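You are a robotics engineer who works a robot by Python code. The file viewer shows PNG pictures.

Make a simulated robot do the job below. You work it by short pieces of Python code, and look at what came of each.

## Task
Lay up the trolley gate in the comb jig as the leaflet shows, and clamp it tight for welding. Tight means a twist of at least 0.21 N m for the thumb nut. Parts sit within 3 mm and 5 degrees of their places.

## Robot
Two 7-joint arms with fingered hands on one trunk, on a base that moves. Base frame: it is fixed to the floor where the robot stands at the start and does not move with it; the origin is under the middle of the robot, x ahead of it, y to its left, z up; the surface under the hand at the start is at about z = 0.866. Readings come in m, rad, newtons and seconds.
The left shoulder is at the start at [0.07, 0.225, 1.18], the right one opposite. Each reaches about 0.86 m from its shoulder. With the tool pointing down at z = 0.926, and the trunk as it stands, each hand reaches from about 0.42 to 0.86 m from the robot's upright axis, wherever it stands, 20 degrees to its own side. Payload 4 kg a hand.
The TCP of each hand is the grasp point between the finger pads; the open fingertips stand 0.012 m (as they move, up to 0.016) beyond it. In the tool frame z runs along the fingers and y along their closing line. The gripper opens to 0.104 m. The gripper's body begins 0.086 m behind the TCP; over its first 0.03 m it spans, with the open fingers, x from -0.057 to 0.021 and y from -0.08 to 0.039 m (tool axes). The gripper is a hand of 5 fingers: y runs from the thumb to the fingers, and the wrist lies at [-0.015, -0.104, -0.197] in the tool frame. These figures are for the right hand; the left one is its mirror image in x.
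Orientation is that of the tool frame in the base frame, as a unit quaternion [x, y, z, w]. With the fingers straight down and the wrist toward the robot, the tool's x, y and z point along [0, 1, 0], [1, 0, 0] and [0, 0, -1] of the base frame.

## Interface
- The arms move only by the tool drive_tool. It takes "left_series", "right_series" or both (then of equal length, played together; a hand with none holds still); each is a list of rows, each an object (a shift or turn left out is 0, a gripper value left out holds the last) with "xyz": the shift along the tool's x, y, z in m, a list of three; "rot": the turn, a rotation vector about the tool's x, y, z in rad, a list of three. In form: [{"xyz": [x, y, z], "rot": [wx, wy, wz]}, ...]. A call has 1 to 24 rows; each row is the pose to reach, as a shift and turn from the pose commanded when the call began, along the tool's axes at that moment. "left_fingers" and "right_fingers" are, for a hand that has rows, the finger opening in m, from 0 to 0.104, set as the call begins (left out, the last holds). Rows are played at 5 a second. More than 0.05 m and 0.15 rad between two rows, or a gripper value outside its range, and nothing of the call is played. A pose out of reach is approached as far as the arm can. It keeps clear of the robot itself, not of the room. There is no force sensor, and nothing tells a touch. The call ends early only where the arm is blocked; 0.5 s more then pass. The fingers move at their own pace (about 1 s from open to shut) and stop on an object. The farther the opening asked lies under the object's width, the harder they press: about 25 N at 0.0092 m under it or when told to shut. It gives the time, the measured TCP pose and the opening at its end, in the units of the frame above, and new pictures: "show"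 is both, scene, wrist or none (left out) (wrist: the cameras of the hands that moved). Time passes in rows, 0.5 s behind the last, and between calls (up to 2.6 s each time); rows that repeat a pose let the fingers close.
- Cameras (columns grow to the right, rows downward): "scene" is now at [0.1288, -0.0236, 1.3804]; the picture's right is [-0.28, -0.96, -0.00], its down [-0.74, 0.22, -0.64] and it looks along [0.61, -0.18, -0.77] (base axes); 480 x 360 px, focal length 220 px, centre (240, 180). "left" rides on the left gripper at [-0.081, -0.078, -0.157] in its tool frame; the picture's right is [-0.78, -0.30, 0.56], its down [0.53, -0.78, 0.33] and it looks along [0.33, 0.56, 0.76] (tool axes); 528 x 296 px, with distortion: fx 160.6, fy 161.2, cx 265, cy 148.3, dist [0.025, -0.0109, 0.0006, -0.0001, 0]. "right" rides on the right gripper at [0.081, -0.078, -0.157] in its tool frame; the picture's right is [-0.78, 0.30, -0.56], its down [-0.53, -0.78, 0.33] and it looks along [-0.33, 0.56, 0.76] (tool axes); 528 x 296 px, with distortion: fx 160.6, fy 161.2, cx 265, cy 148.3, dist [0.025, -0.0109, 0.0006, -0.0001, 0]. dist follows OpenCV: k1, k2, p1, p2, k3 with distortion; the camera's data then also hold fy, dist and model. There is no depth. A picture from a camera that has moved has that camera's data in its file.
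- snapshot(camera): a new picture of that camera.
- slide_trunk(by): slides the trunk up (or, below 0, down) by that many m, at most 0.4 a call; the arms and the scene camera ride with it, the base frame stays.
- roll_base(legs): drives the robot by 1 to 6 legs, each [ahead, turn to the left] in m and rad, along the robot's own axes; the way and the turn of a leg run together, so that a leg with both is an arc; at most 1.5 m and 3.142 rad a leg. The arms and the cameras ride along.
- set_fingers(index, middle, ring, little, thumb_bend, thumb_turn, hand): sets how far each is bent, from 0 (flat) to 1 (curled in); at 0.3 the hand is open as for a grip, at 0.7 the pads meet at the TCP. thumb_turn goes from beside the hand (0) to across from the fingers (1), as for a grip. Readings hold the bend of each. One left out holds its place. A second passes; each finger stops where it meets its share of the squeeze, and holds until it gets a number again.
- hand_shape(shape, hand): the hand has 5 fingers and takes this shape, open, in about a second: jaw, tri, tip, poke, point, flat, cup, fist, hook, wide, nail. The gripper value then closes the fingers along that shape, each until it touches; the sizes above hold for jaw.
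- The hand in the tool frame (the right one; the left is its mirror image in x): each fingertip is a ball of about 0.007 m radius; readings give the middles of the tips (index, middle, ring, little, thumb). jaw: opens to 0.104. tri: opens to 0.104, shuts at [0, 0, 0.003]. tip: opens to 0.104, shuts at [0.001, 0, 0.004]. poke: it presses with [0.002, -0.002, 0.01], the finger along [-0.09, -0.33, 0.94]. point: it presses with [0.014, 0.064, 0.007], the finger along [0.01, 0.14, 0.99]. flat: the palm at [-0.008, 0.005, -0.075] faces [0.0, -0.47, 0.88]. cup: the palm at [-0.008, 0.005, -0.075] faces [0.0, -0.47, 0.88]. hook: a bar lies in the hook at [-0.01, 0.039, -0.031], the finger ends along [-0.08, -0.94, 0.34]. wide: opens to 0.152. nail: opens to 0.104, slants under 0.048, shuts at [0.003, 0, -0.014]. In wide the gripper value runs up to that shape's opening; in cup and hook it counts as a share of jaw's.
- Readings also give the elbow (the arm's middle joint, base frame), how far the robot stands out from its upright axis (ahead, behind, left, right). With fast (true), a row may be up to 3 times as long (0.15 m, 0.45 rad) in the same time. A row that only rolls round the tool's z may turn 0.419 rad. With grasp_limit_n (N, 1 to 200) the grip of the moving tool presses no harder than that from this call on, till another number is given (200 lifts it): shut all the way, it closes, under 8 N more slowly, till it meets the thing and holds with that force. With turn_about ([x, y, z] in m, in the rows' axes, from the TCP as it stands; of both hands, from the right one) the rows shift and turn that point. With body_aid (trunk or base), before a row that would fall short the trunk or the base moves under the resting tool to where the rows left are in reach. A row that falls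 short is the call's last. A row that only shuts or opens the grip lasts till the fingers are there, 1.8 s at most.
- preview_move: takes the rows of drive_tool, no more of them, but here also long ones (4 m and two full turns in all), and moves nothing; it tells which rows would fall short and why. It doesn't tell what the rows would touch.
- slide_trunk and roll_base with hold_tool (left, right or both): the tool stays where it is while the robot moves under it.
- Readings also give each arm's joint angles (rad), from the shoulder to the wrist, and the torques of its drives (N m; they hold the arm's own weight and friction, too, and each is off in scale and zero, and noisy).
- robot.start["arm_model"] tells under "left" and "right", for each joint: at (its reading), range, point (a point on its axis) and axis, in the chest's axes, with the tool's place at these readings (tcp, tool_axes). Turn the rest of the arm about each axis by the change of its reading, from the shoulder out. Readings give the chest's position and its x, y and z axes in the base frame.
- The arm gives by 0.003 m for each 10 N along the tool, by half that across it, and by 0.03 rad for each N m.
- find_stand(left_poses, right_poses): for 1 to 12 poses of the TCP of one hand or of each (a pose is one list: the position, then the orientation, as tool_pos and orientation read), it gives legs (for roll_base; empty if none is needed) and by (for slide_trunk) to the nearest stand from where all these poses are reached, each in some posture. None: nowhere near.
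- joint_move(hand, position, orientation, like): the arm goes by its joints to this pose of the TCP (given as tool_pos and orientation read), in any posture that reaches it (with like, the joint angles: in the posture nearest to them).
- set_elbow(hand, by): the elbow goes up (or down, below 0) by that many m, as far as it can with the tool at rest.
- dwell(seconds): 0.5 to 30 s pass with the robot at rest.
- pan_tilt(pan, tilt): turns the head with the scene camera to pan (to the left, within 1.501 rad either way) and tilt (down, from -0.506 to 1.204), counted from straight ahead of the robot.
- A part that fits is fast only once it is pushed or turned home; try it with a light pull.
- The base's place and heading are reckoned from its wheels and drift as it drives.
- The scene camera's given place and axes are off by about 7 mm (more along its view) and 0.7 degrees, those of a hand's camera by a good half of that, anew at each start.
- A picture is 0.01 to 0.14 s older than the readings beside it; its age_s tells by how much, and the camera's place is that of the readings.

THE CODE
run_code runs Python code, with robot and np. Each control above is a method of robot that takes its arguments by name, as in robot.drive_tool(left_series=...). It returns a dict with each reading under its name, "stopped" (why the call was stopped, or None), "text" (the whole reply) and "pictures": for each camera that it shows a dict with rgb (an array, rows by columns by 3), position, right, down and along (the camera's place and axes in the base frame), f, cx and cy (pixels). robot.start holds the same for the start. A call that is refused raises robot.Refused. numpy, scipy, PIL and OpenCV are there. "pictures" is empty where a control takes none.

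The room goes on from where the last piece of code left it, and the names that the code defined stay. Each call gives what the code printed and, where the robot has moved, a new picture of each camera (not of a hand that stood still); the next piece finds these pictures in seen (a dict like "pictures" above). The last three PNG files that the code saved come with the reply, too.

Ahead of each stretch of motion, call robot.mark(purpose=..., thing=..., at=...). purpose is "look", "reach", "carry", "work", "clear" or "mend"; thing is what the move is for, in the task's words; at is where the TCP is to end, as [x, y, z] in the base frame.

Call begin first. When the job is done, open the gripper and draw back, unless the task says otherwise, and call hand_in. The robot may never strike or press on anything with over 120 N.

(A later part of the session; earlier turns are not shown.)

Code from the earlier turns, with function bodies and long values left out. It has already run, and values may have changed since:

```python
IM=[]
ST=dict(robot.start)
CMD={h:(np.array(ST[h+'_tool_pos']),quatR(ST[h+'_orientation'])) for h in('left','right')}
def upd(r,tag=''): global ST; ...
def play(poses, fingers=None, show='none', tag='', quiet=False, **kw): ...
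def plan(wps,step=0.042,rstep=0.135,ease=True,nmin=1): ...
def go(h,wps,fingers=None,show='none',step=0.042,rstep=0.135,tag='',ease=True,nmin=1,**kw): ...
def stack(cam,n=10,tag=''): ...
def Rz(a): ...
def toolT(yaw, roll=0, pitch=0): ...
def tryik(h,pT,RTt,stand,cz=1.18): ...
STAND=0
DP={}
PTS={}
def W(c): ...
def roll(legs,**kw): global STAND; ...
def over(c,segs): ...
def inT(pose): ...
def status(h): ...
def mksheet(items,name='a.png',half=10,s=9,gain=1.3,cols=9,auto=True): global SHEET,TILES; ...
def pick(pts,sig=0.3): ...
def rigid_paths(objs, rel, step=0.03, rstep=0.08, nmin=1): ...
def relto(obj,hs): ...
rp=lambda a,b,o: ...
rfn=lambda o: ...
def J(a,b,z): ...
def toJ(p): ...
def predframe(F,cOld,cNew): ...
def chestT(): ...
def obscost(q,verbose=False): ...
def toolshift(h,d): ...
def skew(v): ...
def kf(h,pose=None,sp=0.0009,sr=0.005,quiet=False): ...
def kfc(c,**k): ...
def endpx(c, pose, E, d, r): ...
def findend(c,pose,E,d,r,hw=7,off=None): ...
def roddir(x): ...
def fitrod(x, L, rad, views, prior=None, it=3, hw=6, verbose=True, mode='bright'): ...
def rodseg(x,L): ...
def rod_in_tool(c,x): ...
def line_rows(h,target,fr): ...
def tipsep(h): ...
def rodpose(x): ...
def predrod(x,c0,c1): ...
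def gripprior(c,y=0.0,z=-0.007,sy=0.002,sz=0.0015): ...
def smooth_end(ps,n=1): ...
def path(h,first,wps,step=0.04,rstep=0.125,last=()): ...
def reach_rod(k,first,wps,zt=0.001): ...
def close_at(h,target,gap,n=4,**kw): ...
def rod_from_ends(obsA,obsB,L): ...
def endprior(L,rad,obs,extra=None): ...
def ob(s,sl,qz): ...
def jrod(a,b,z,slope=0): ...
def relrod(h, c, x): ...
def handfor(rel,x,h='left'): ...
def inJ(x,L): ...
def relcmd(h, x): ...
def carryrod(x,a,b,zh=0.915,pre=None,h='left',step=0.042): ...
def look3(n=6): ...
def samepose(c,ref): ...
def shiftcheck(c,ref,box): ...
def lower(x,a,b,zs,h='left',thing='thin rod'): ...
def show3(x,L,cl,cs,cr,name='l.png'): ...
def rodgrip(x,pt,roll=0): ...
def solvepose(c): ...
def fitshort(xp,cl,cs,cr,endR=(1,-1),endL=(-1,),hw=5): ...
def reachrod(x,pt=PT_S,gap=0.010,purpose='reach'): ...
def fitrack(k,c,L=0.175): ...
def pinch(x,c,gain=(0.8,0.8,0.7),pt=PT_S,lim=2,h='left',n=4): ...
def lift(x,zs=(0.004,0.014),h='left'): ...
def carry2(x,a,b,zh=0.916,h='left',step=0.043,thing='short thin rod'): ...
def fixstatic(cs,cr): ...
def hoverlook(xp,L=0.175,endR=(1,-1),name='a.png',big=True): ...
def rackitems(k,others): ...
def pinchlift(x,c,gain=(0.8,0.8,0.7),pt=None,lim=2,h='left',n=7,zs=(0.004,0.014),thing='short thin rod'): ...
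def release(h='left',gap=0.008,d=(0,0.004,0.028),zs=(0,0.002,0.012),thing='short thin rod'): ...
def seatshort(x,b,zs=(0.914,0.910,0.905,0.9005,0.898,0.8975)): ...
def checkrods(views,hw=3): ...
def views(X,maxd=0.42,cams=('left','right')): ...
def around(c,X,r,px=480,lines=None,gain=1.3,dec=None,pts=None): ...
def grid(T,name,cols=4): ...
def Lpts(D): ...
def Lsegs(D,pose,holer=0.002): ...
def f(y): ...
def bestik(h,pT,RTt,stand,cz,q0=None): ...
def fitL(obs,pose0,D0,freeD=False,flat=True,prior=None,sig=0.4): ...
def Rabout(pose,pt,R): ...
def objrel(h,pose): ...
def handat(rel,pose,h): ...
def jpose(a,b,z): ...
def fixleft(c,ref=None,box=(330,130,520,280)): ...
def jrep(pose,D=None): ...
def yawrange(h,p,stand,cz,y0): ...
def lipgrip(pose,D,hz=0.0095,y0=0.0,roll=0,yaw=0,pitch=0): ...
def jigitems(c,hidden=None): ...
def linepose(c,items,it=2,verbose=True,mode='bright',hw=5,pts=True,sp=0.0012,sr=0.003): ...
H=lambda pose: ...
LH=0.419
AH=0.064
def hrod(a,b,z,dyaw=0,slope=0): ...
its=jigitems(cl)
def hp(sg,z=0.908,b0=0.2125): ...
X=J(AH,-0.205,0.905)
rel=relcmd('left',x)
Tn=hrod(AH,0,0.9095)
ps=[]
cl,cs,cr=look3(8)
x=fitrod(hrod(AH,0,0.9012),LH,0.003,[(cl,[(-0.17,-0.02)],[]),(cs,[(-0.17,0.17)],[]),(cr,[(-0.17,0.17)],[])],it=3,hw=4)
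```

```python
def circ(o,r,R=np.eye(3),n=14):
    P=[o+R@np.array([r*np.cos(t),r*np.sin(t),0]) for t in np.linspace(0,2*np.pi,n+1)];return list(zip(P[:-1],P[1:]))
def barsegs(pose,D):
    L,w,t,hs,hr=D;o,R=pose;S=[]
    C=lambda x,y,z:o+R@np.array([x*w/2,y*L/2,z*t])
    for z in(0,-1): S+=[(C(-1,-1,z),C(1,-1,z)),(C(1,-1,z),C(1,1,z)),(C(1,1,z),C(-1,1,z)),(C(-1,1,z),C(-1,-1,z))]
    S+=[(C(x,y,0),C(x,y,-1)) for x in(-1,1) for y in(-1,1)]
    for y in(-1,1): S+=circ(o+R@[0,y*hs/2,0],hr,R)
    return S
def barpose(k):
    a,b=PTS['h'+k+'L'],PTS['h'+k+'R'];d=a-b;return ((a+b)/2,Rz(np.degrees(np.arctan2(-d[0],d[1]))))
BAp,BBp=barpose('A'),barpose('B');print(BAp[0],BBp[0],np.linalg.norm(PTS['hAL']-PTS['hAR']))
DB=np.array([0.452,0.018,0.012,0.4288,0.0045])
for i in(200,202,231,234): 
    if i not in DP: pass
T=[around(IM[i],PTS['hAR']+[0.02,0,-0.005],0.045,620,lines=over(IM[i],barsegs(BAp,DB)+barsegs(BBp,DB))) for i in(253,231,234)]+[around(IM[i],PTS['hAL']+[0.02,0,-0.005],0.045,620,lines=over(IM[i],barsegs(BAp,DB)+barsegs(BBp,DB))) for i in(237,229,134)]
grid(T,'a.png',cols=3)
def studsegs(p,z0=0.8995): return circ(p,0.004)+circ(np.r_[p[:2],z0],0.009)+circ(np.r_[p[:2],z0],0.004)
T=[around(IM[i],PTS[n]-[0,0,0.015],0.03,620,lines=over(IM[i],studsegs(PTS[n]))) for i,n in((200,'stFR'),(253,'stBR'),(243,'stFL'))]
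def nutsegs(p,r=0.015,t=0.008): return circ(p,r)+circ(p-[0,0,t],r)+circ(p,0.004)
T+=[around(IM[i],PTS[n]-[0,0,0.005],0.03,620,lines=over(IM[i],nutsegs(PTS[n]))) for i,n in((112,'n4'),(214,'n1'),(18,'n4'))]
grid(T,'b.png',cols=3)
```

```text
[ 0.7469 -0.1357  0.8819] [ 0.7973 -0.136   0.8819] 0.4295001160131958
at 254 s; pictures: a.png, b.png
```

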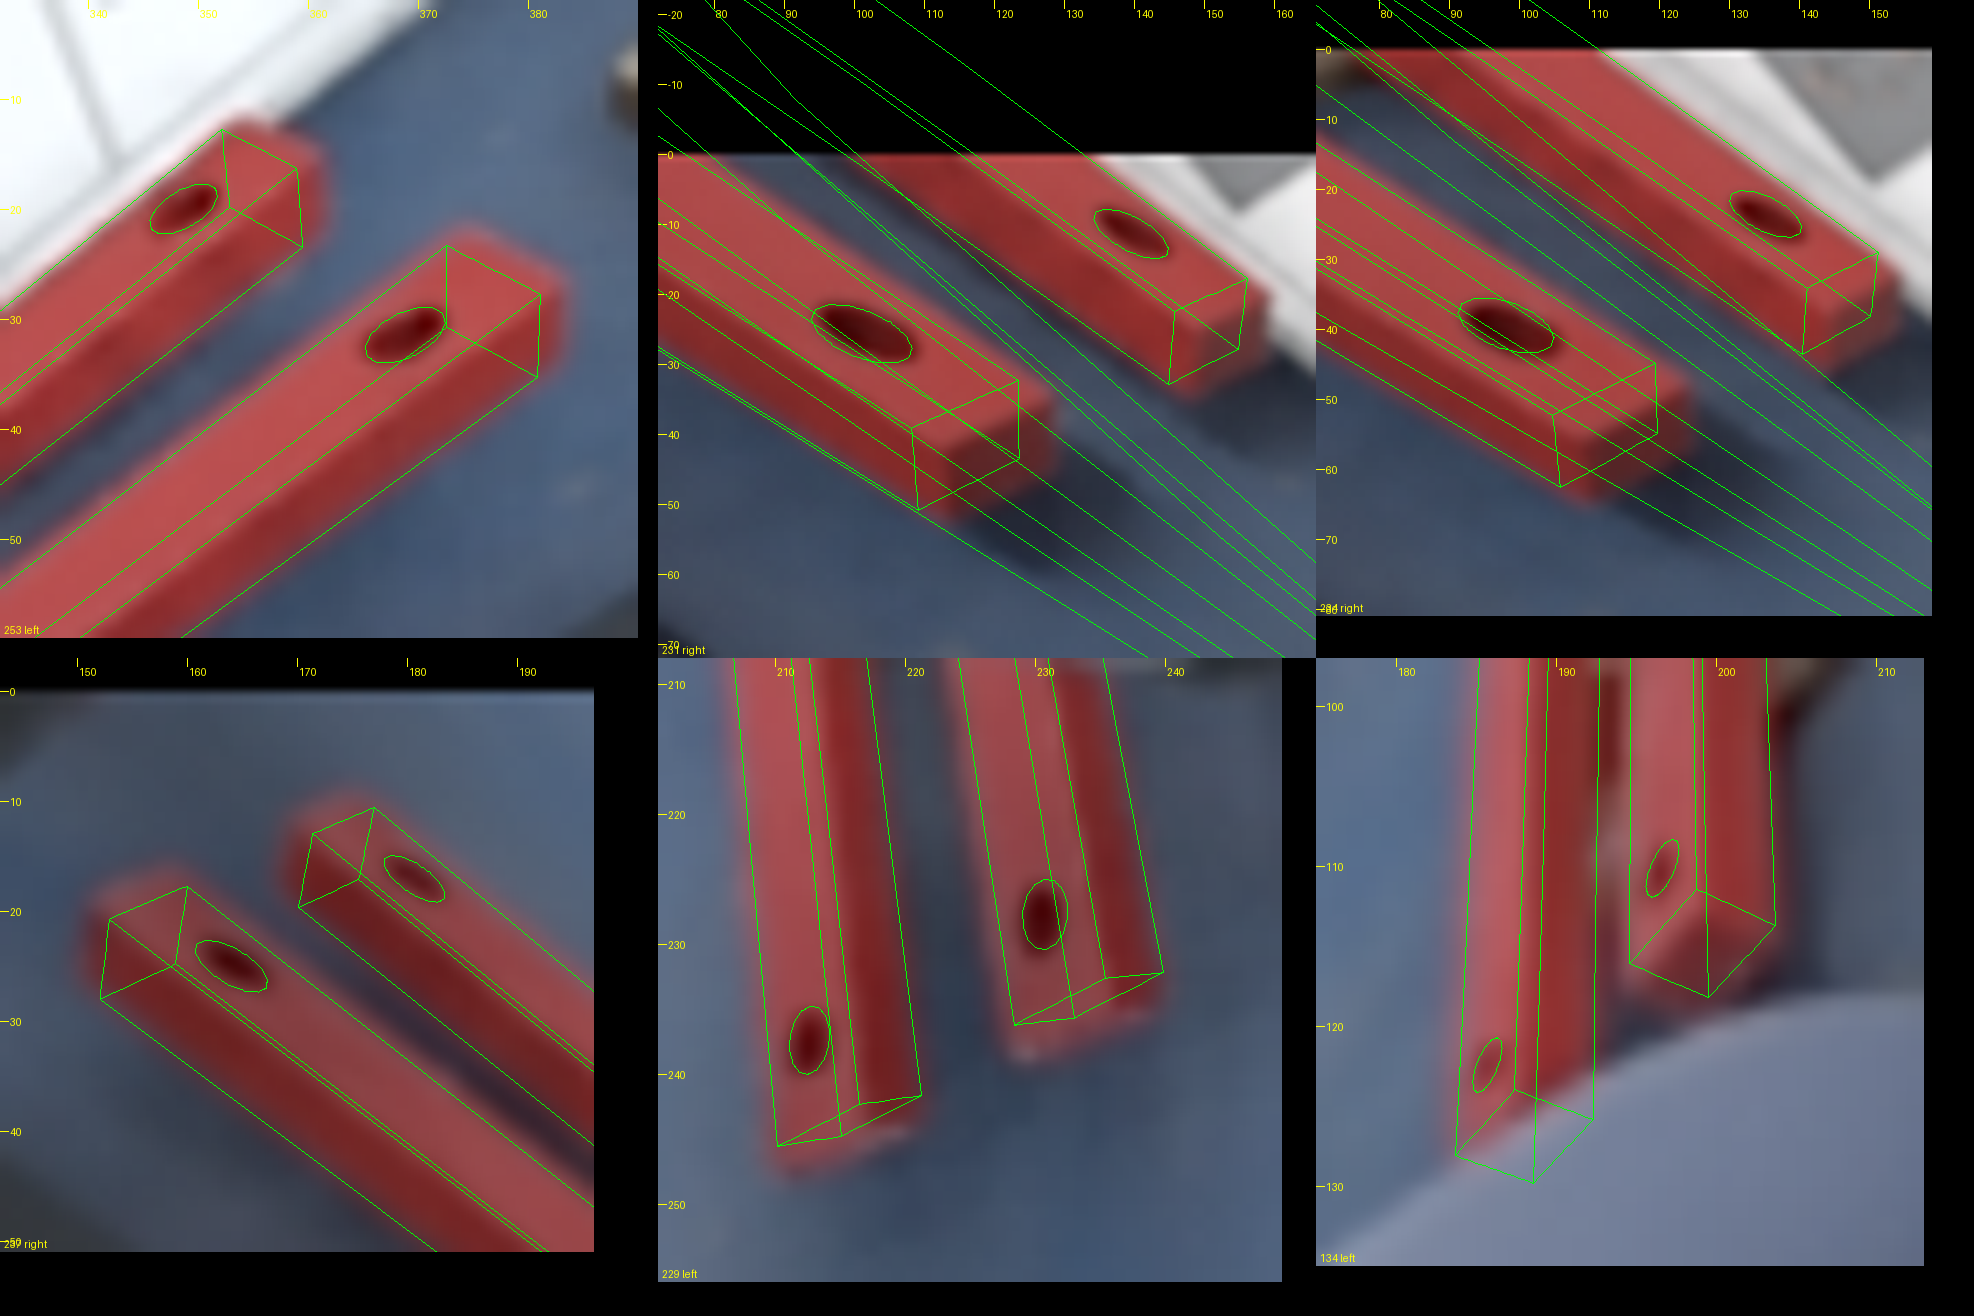

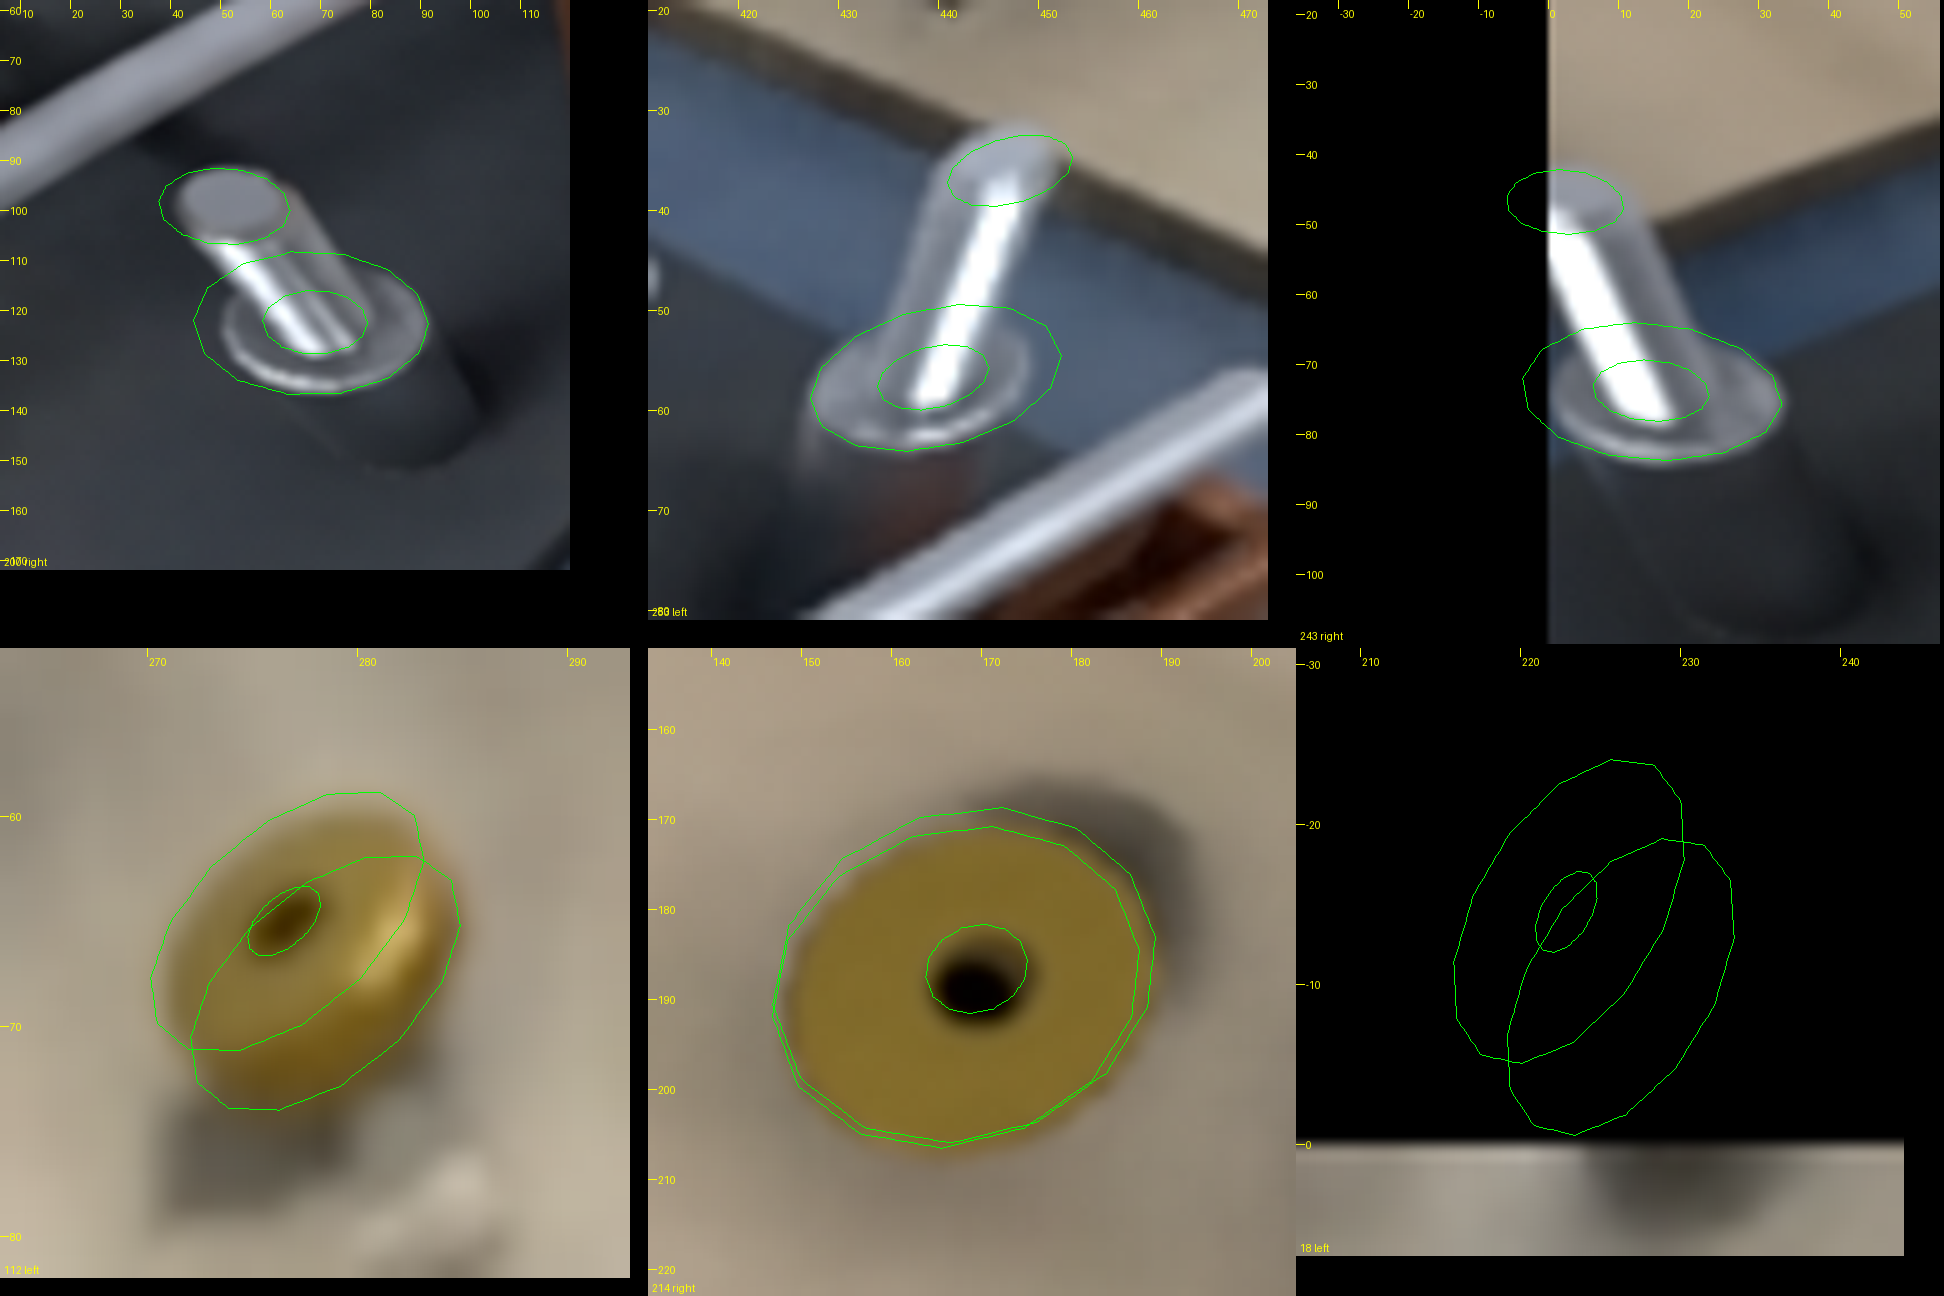

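```python
import inspect, time
try:
    status()
except Exception as e: print(e)
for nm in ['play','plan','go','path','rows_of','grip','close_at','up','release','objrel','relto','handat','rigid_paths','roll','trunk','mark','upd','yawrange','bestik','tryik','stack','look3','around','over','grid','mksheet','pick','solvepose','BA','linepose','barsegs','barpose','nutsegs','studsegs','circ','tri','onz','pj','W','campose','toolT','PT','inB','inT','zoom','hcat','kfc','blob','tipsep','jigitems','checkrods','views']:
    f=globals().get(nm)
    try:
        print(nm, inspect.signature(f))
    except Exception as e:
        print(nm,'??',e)
print(DB, BAp, BBp)
```

```text
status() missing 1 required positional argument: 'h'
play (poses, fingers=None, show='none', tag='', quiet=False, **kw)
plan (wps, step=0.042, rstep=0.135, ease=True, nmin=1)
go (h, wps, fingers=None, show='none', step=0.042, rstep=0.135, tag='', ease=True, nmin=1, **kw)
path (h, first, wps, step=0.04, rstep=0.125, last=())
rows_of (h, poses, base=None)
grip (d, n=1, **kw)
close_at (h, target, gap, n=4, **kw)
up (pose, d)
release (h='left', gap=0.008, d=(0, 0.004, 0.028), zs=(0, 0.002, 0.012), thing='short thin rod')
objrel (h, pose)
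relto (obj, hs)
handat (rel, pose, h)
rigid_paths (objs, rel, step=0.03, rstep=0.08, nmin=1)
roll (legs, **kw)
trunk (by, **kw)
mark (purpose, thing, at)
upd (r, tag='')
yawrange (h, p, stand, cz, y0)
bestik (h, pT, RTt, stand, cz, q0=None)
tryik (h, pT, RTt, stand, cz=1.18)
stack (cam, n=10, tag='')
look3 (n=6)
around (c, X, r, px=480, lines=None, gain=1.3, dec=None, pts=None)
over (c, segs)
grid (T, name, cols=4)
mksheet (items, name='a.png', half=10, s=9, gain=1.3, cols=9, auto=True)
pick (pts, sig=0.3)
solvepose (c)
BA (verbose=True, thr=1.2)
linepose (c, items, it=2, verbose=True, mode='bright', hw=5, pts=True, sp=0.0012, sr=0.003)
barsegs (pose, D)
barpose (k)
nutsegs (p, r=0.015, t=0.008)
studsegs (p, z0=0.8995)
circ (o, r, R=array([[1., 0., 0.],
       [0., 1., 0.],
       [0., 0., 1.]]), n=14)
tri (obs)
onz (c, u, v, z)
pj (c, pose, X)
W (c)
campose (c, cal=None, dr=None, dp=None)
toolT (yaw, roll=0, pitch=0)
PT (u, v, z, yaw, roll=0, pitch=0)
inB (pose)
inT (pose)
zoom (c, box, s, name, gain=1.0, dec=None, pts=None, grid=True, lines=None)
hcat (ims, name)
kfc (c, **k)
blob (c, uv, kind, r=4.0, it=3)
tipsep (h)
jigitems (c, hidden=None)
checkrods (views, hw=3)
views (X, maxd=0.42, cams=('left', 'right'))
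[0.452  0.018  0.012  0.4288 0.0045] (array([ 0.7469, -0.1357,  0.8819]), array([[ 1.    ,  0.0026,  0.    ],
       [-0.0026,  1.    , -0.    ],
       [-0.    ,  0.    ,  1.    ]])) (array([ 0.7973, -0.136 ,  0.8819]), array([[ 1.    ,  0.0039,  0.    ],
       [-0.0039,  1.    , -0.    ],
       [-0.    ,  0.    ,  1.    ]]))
at 254 s; pictures: none, as the robot has not moved
```

```python
cl,cs,cr=look3(6)
from PIL import Image
Image.fromarray(cs['rgb'].astype(np.uint8)).resize((1440,1080),Image.LANCZOS).save('a.png')
Image.fromarray(cl['rgb'].astype(np.uint8)).resize((1584,888),Image.LANCZOS).save('b.png')
Image.fromarray(cr['rgb'].astype(np.uint8)).resize((1584,888),Image.LANCZOS).save('c.png')
print(cs.keys())
print({k:np.round(v,4) for k,v in PTS.items()})
print(ST.keys())
```

```text
dict_keys(['position', 'right', 'down', 'along', 'f', 'cx', 'cy', 'age_s', 'rgb', 'cam', 'tag', 'id', 'stand', 'avg'])
{'sBR': array([ 0.6933, -0.367 ,  0.8661]), 'stBR': array([ 0.6369, -0.3494,  0.9233]), 'stFR': array([ 0.5415, -0.3494,  0.9234]), 'hAR': array([ 0.7464, -0.3505,  0.8818]), 'hBR': array([ 0.7965, -0.3506,  0.882 ]), 'trBL': array([ 0.7829, -0.4184,  0.8574]), 'brFR': array([ 0.7338, -0.2776,  0.8561]), 'n1': array([ 0.5429, -0.5221,  0.8727]), 'n2': array([ 0.5525, -0.573 ,  0.8726]), 'sFL': array([0.3869, 0.0977, 0.8661]), 'sBL': array([0.6954, 0.0961, 0.866 ]), 'stFL': array([0.5437, 0.0802, 0.9234]), 'stBL': array([0.6389, 0.0794, 0.9234]), 'pinL': array([ 0.5796, -0.1122,  0.9062]), 'pinR': array([ 0.5795, -0.1573,  0.9062]), 't1': array([ 0.4103, -0.0566,  0.9006]), 't2': array([ 0.4102, -0.0754,  0.9008]), 't3': array([ 0.4095, -0.1929,  0.9013]), 't4': array([ 0.4093, -0.2112,  0.9008]), 'hAL': array([0.7475, 0.079 , 0.882 ]), 'hBL': array([0.7981, 0.0787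, 0.8818]), 'rkFR': array([0.5274, 0.1421, 0.857 ]), 'rkBR': array([0.6801, 0.1413, 0.8573]), 'brFL': array([0.7352, 0.0051, 0.8553]), 'r9n': array([0.5167, 0.1526, 0.8824]), 'r9f': array([0.6917, 0.1516, 0.8827]), 'r8n': array([0.5167, 0.1839, 0.8827]), 'r8f': array([0.6916, 0.183 , 0.8826]), 'r7n': array([0.5168, 0.2161, 0.8823]), 'r7f': array([0.6915, 0.2152, 0.8822]), 'r6n': array([0.5175, 0.2481, 0.8826]), 'r6f': array([0.6916, 0.247 , 0.8826]), 'r5n': array([0.4596, 0.2795, 0.8824]), 'r5f': array([0.7494, 0.2786, 0.8823]), 'r4n': array([0.46  , 0.3118, 0.8823]), 'r3n': array([0.4603, 0.3441, 0.8823]), 'r2n': array([0.4294, 0.3764, 0.884 ]), 'r4f': array([0.7495, 0.31  , 0.8826]), 'r3f': array([0.7487, 0.3433, 0.8824]), 'r2f': array([0.7804, 0.3751, 0.8847]), 'r1f': array([0.8156, 0.4051, 0.884 ]), 'sFR': array([ 0.3848, -0.3655,  0.8662]), 'trFL': array([ 0.3995, -0.4165,  0.8579]), 'n3': array([ 0.5006, -0.5875,  0.8724]), 'n4': array([ 0.4694, -0.499 ,  0.8727]), 'ta1': array([ 0.6016, -0.486 ,  0.8605]), 'ta2': array([ 0.6014, -0.5038,  0.8608]), 'pl1': array([ 0.7127, -0.5307,  0.8613]), 'pl2': array([ 0.7125, -0.5759,  0.861 ]), 'trBR': array([ 0.7842, -0.6829,  0.8569]), 'trFR': array([ 0.3984, -0.6804,  0.8577]), 'tb1': array([ 0.6076, -0.5944,  0.8604]), 'tb2': array([ 0.6085, -0.6119,  0.8611]), 'r1n': array([0.3953, 0.4072, 0.8836])}
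dict_keys(['stopped', 'text', 't', 'left_tool_pos', 'left_orientation', 'left_finger_gap', 'left_shape', 'left_bend', 'left_fingertips', 'left_joint angles', 'left_joint torques', 'left_elbow', 'right_tool_pos', 'right_orientation', 'right_finger_gap', 'right_shape', 'right_bend', 'right_fingertips', 'right_joint angles', 'right_joint torques', 'right_elbow', 'trunk travel left (down, up)', 'robot x, y, heading', 'stands out', 'chest position', 'chest axes', 'head pan, tilt', 'pictures', 'arm_model', "right joints allow a turn about the tool's z of", 'taken', "left joints allow a turn about the tool's z of"])
at 254 s; pictures: a.png, b.png, c.png
```

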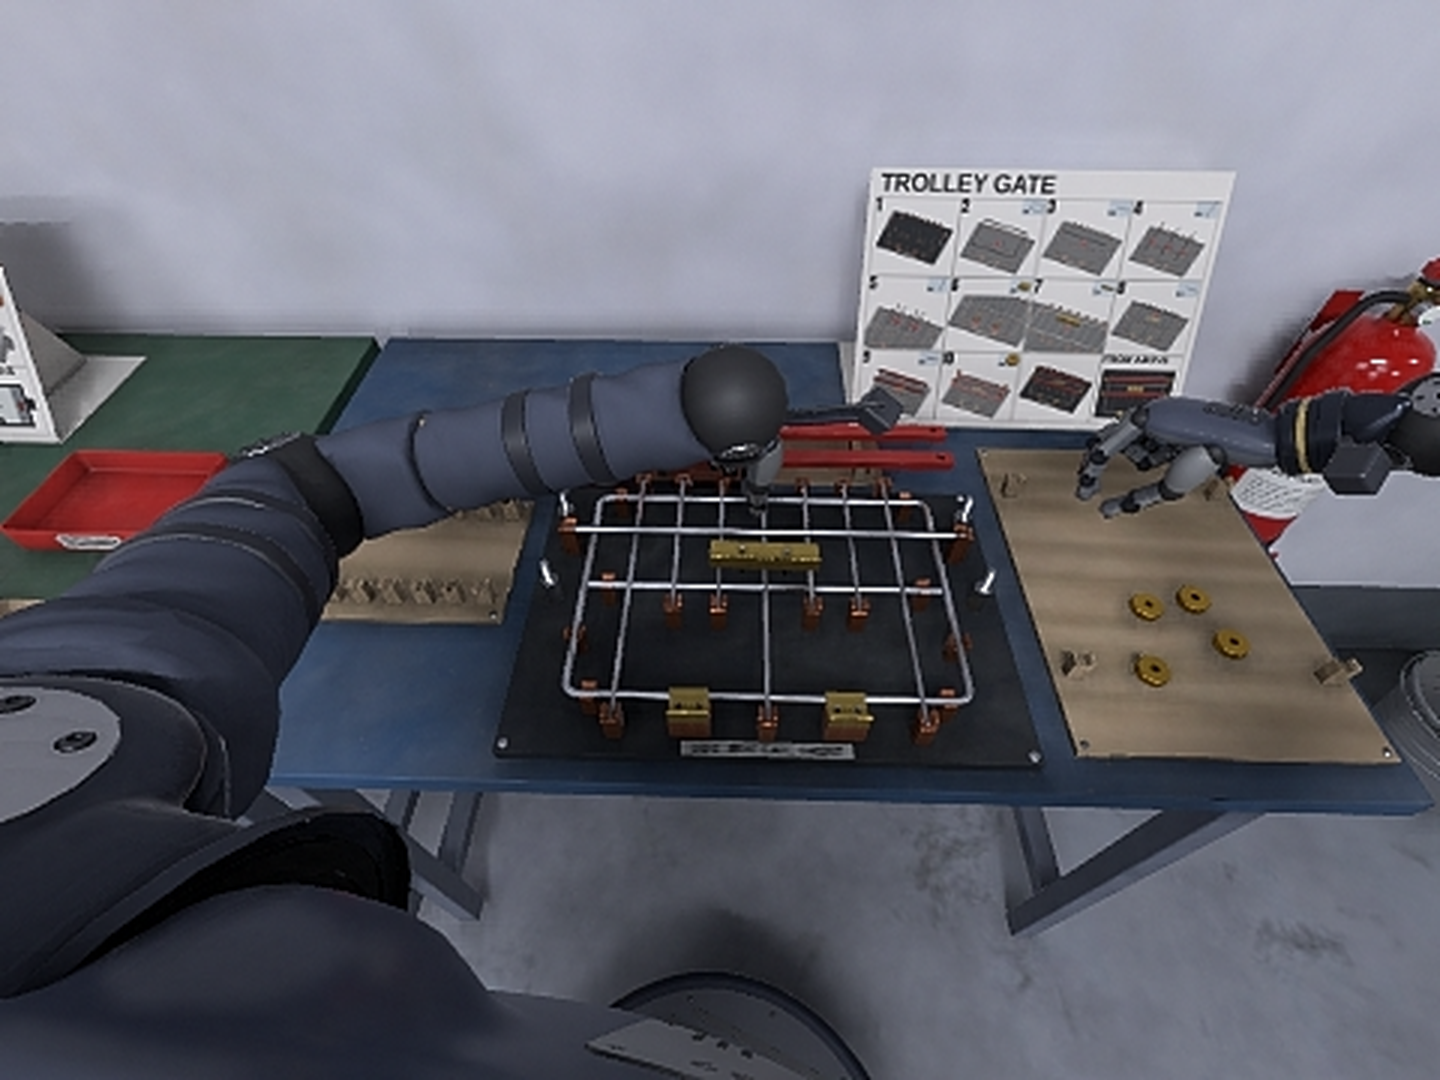

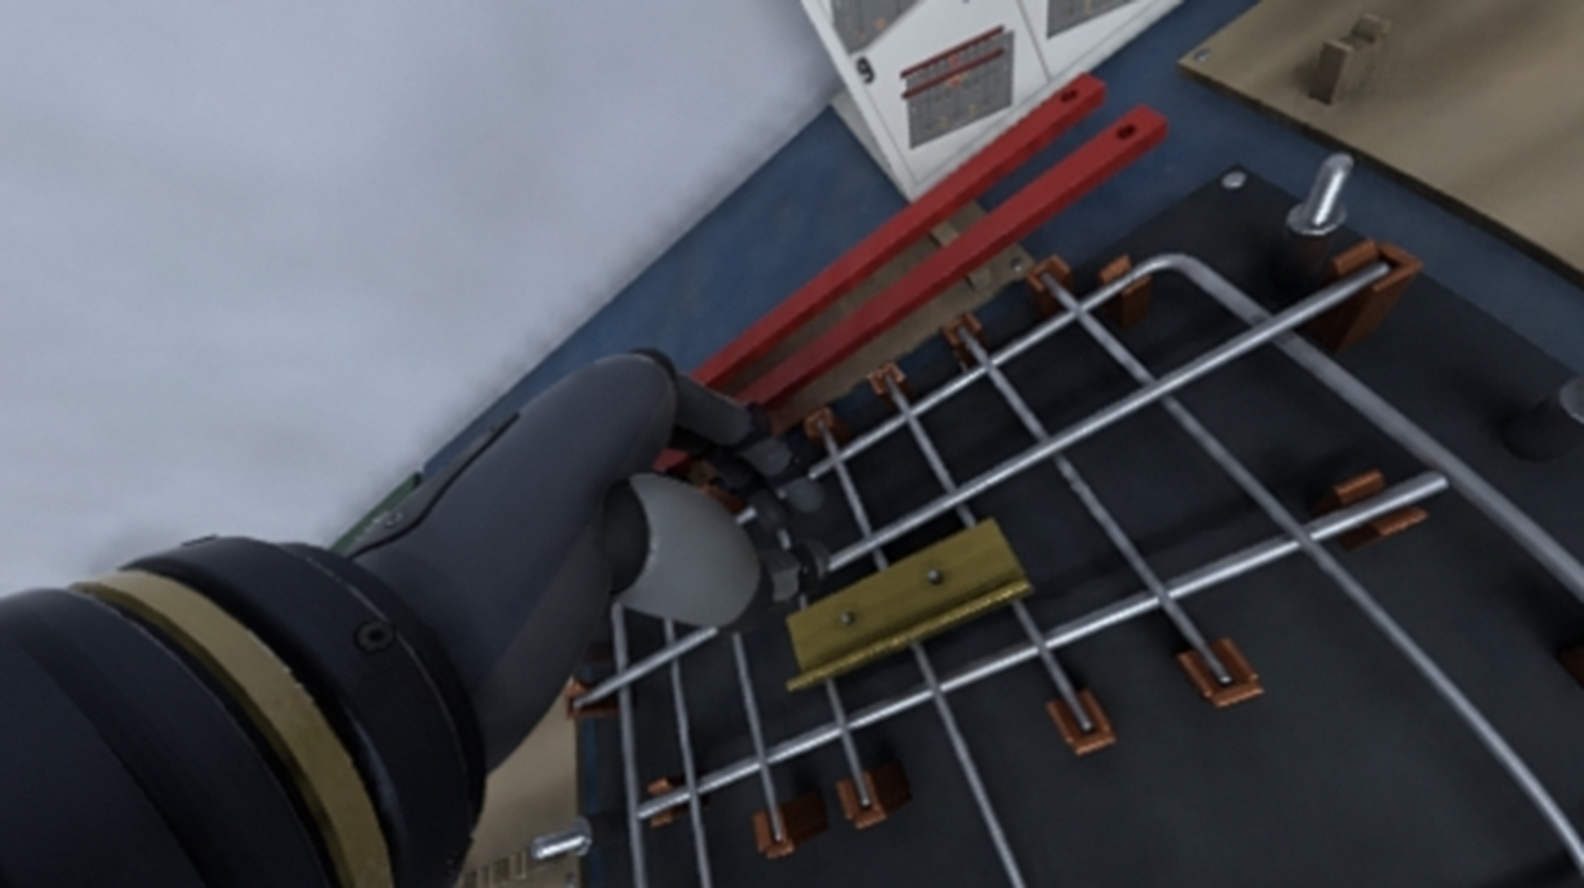

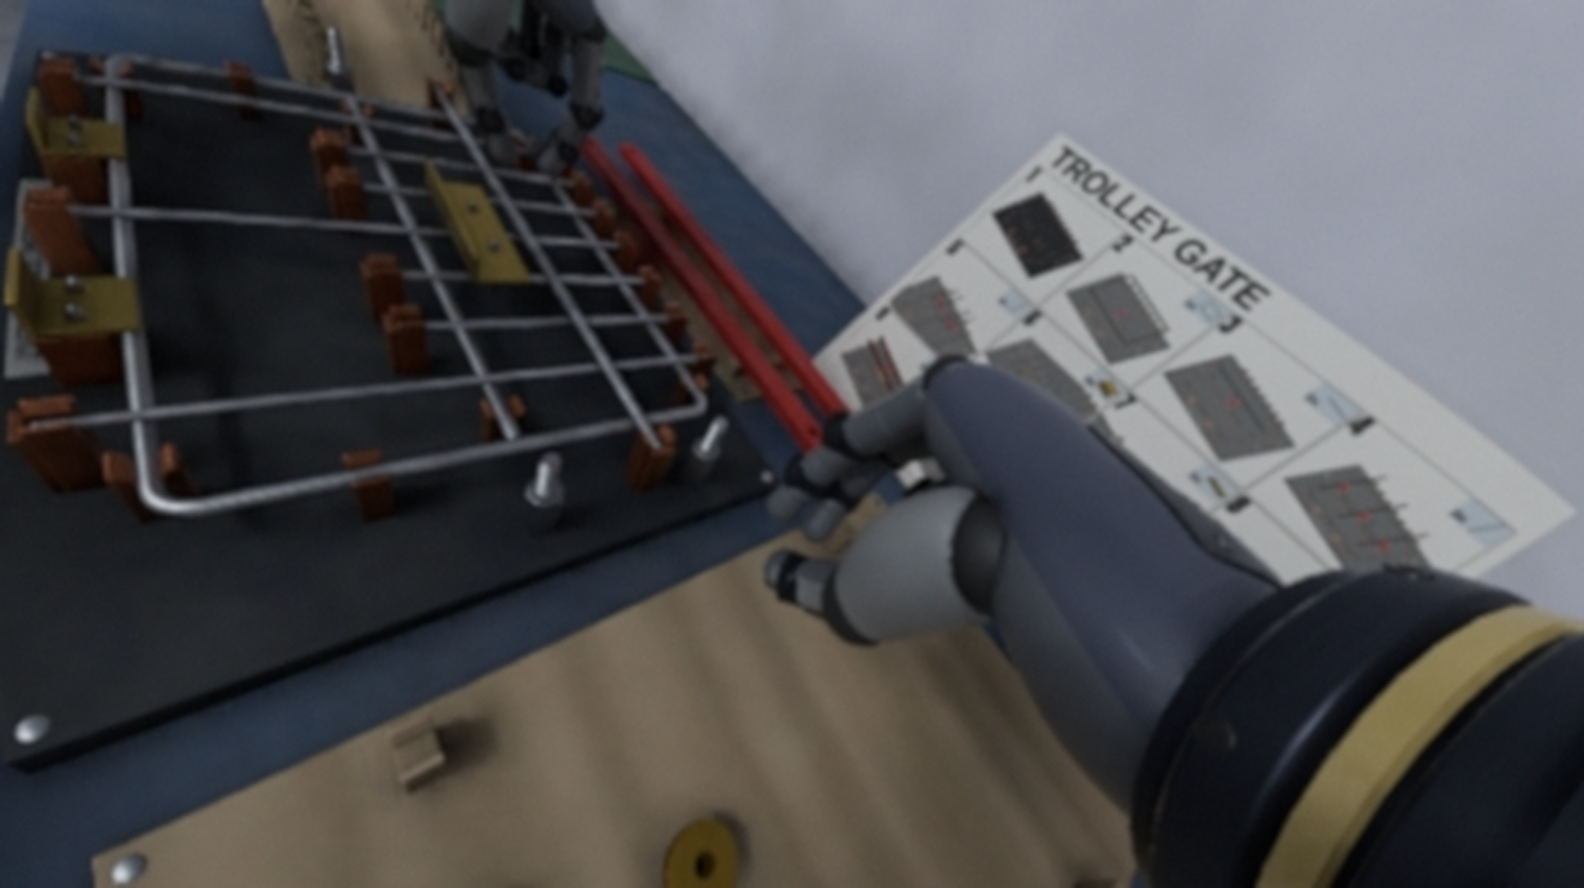

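```python
import dis
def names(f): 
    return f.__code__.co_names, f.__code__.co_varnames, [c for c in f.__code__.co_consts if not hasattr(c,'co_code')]
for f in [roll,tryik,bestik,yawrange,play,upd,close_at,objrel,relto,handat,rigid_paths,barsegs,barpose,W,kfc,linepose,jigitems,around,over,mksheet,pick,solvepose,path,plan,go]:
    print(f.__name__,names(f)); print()
print(CMD, STAND)
for k in ['robot x, y, heading','stands out','chest position','trunk travel left (down, up)',"right joints allow a turn about the tool's z of"]: print(k,ST[k])
print(inT(CMD['right']))
```

```text
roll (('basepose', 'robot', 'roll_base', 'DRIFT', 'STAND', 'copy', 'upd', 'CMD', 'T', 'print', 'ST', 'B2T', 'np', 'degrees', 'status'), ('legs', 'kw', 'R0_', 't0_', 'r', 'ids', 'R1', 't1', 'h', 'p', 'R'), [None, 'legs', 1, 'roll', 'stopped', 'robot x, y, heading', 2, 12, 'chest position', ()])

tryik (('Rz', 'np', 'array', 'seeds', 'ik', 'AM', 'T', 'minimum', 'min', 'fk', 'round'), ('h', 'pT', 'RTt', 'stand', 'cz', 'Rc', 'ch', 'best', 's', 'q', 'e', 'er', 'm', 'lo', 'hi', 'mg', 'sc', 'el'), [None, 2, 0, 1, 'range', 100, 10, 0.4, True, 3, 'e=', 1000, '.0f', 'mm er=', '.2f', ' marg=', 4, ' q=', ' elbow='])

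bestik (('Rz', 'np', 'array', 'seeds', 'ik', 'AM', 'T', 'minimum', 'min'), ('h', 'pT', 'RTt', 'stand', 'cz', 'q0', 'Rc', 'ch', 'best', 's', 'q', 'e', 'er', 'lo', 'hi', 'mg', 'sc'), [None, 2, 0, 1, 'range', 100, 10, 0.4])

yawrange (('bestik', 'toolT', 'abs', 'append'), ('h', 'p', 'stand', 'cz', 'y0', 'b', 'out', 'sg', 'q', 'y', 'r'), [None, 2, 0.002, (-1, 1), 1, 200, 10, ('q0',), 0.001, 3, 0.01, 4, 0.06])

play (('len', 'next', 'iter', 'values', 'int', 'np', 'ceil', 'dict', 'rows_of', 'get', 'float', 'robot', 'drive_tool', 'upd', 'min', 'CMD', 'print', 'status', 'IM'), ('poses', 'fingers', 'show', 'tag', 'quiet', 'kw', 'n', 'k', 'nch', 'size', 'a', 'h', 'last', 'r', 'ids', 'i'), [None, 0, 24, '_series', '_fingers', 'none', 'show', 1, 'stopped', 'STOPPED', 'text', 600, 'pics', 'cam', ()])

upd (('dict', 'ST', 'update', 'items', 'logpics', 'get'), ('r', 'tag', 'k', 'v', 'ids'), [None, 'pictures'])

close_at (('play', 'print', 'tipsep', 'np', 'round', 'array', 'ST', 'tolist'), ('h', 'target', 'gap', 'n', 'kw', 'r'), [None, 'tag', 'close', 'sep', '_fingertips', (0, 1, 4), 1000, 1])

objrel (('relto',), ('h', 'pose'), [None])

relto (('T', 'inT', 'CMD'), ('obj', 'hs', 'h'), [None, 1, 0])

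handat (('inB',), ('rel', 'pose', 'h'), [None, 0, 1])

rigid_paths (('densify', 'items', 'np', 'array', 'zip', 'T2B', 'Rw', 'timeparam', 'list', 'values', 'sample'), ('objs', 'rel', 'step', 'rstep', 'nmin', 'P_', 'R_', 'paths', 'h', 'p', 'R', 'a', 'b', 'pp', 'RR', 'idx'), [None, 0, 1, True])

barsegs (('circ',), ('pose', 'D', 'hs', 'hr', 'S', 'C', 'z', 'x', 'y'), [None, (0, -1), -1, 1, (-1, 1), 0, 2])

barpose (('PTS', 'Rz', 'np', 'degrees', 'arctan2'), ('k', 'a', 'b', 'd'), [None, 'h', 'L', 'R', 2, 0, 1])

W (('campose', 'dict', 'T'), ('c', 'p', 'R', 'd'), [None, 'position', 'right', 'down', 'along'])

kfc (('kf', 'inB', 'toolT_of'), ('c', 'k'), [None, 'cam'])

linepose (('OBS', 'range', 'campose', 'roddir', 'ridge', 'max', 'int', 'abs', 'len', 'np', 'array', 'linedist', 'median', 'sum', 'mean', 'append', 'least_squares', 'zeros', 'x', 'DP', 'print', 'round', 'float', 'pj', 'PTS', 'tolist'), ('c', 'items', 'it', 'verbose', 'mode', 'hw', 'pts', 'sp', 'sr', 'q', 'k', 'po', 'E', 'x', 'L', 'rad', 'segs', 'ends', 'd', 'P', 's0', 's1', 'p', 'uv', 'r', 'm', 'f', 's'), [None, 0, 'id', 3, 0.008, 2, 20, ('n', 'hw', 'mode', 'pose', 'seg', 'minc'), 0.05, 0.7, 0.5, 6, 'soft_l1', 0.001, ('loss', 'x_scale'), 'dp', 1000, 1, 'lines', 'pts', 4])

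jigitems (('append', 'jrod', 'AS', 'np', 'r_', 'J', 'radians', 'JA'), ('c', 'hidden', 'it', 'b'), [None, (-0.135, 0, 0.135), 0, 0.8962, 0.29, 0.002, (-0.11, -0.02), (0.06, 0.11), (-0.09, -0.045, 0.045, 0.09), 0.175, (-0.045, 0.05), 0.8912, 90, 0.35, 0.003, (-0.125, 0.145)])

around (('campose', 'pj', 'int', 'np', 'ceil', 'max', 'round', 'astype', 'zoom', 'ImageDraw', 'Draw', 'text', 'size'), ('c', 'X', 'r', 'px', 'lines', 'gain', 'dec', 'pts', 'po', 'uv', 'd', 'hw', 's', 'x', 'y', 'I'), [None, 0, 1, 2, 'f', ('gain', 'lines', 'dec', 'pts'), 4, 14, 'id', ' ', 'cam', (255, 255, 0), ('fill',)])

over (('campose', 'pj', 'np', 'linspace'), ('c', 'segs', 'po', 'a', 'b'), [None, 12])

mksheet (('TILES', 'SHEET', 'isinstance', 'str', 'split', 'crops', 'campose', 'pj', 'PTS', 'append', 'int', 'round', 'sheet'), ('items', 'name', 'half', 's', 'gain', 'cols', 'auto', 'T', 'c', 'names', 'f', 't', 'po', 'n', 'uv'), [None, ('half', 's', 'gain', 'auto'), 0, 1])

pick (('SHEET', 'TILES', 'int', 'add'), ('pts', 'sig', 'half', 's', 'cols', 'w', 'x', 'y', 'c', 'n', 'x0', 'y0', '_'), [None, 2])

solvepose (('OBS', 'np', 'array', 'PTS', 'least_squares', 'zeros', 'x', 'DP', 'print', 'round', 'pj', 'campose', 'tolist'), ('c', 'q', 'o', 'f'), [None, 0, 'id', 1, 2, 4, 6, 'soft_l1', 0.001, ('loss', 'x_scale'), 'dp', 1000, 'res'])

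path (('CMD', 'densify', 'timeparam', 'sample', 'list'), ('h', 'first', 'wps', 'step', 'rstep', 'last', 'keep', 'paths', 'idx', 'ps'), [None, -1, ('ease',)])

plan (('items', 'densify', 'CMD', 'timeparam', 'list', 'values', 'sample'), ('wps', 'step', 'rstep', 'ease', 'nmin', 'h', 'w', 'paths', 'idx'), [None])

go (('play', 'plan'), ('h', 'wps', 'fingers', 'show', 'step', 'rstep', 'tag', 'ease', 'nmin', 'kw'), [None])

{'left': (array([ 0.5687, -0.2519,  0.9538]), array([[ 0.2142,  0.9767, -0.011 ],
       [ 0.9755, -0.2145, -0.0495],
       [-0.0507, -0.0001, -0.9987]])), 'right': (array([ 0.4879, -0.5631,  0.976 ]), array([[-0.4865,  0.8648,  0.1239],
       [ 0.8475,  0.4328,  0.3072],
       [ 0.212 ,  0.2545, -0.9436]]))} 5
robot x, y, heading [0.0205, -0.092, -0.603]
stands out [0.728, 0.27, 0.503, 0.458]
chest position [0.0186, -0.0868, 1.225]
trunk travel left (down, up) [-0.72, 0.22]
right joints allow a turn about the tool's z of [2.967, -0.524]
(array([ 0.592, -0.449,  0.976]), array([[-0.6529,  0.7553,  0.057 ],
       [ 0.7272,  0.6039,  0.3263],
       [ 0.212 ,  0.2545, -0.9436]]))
at 254 s; pictures: none, as the robot has not moved
```

```python
def chk(stand,cz):
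    print('== stand',stand,'cz',cz)
    for h,sg in (('left',1),('right',-1)):
        for nm,u,z in (('A',0.747,0.881),('B',0.797,0.881),('front',0.543,0.95),('frontlow',0.543,0.909),('back',0.638,0.909)):
            b=bestik(h,np.array([u,-0.135+sg*0.19,z]),toolT(0),stand,cz)
            print(h,nm,[np.round(x,3).tolist() if hasattr(x,'__len__') else round(float(x),4) for x in b])
chk((0.10,-0.10,10),1.225)
chk((0.09,-0.10,3),1.225)
```

```text
== stand (0.1, -0.1, 10) cz 1.225
left A [-0.3992, [0.828, 0.137, -0.758, 1.28, 0.321, -1.267, 0.52], 0.0, 0.0, 0.5386]
left B [-0.3988, [1.173, 0.17, -1.282, 0.967, 0.726, -0.993, 0.707], 0.0, 0.0001, 0.5717]
left front [-0.3061, [0.898, 0.605, -1.124, 2.205, 0.53, -1.634, 1.107], 0.0, 0.0001, 0.308]
left frontlow [-0.3506, [0.753, 0.589, -1.094, 2.161, 0.404, -1.57, 1.049], 0.0, 0.0001, 0.3525]
left back [-0.399, [0.637, 0.288, -0.741, 1.815, 0.285, -1.543, 0.633], 0.0, 0.0, 0.4645]
right A [-0.3996, [0.407, 0.38, -0.042, 1.668, 0.258, -1.423, 0.232], 0.0, 0.0, 0.5838]
right B [-0.3996, [0.554, 0.36, -0.076, 1.442, 0.254, -1.343, 0.19], 0.0, 0.0, 0.6637]
right front [-0.0288, [-0.005, 0.37, 0.168, 2.484, 0.304, -1.851, 0.31], 0.0, 0.0, 0.0297]
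right frontlow [-0.0831, [-0.127, 0.348, 0.15, 2.429, 0.252, -1.678, 0.298], 0.0, 0.0, 0.0839]
right back [-0.3912, [0.226, 0.888, -0.31, 2.121, 0.517, -1.423, 0.777], 0.0, 0.0001, 0.3926]
== stand (0.09, -0.1, 3) cz 1.225
left A [-0.3992, [0.776, 0.277, -0.689, 1.379, 0.334, -1.299, 0.553], 0.0, 0.0, 0.6783]
left B [-0.3993, [0.907, 0.197, -0.708, 1.096, 0.371, -1.178, 0.487], 0.0, 0.0, 0.5986]
left front [-0.24, [0.833, 0.742, -1.044, 2.271, 0.533, -1.641, 1.146], 0.0, 0.0001, 0.2419]
left frontlow [-0.2868, [0.365, 0.47, -0.624, 2.225, 0.218, -1.692, 0.731], 0.0, 0.0001, 0.2881]
left back [-0.3989, [0.58, 0.41, -0.655, 1.889, 0.304, -1.558, 0.672], 0.0, 0.0, 0.4493]
right A [-0.3996, [0.548, 0.257, -0.158, 1.51, 0.209, -1.38, 0.187], 0.0, 0.0, 0.627]
right B [-0.3995, [0.697, 0.222, -0.172, 1.255, 0.205, -1.28, 0.146], 0.0, 0.0, 0.6233]
right front [-0.1432, [0.154, 0.335, -0.029, 2.369, 0.258, -1.843, 0.301], 0.0, 0.0, 0.1441]
right frontlow [-0.1926, [0.042, 0.331, -0.042, 2.32, 0.217, -1.686, 0.293], 0.0, 0.0, 0.1934]
right back [-0.3988, [0.467, 0.758, -0.529, 1.994, 0.5, -1.432, 0.72], 0.0, 0.0, 0.5196]
at 254 s; pictures: none, as the robot has not moved
```

```python
def chk2(stand,cz):
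    print('== stand',stand,'cz',cz)
    o=[]
    for h,sg in (('left',1),('right',-1)):
        for nm,u,z in (('B',0.797,0.881),('front',0.543,0.95)):
            b=bestik(h,np.array([u,-0.135+sg*0.19,z]),toolT(0),stand,cz)
            o.append(f"{h[0]}{nm} e={b[2]*1000:.0f} m={b[4]:.2f}")
    print('  ',o)
    o=[]
    for h,st,y0 in (('right','stFR',60),('right','stBR',50),('right','stFL',70),('right','stBL',60),('left','stFL',-50),('left','stBL',-50)):
        p=PTS[st].copy(); p[2]=0.925
        o.append((h[0],st,yawrange(h,p,stand,cz,y0)))
    print('  ',o)
t0=time.time()
chk2((0.045,-0.09,3),1.225)
chk2((0.065,-0.095,3),1.225)
chk2((0.065,-0.095,8),1.225)
print(time.time()-t0)
```

```text
== stand (0.045, -0.09, 3) cz 1.225
   ['lB e=0 m=0.58', 'lfront e=0 m=0.41', 'rB e=0 m=0.80', 'rfront e=0 m=0.30']
   [('r', 'stFR', [-30, 130]), ('r', 'stBR', [-60, 140]), ('r', 'stFL', [-20, 140]), ('r', 'stBL', [-20, 100]), ('l', 'stFL', [-140, 20]), ('l', 'stBL', [-150, 50])]
== stand (0.065, -0.095, 3) cz 1.225
   ['lB e=0 m=0.54', 'lfront e=0 m=0.33', 'rB e=0 m=0.84', 'rfront e=0 m=0.23']
   [('r', 'stFR', [-30, 130]), ('r', 'stBR', [-50, 140]), ('r', 'stFL', [-10, 150]), ('r', 'stBL', [-20, 110]), ('l', 'stFL', [-140, 20]), ('l', 'stBL', [-140, 40])]
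== stand (0.065, -0.095, 8) cz 1.225
   ['lB e=0 m=0.50', 'lfront e=0 m=0.40', 'rB e=0 m=0.86', 'rfront e=0 m=0.17']
   [('r', 'stFR', [-30, 130]), ('r', 'stBR', [-50, 140]), ('r', 'stFL', [-10, 170]), ('r', 'stBL', [-40, 120]), ('l', 'stFL', [-140, 20]), ('l', 'stBL', [-150, 50])]
34.825478076934814
at 254 s; pictures: none, as the robot has not moved
```

```python
cl=stack('left',14); cr=stack('right',14)
linepose(cl,jigitems(cl),pts=False); linepose(cr,jigitems(cr),pts=False)
def rect(a0,a1,b0,b1,z):
    P=[J(a0,b0,z),J(a1,b0,z),J(a1,b1,z),J(a0,b1,z)]
    return [(P[i],P[(i+1)%4]) for i in range(4)]
S=rect(0.056,0.072,-0.211,-0.196,0.908)+studsegs(PTS['stBR'])+studsegs(PTS['stFR'])
DB=np.array([0.459,0.018,0.012,0.429,0.0044])
S+=barsegs(BAp,DB)+barsegs(BBp,DB)
T_=[]
for c in (cl,cr):
    T_.append(around(c,J(0.075,-0.205,0.905),0.035,px=600,lines=over(c,S)))
    T_.append(around(c,PTS['hAR']+[0.02,0,0],0.045,px=600,lines=over(c,S)))
grid(T_,'a.png',2)
```

```text
265 dp [ 1.   0.1  0.  -0.9 -0.5  0.5] lines [(13, -0.25), (10, 0.05), (5, 0.17), (10, 0.31), (7, 0.27), (4, -0.35), (5, -0.23), (33, -0.08)] pts []
266 dp [ 0.3 -0.7 -0.3 -0.5 -0.6 -0.2] lines [(17, -0.2), (16, -0.04), (13, 0.2), (11, 0.14), (11, 0.17), (6, -0.2), (8, -0.1), (33, -0.04)] pts []
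at 254 s; pictures: a.png
```

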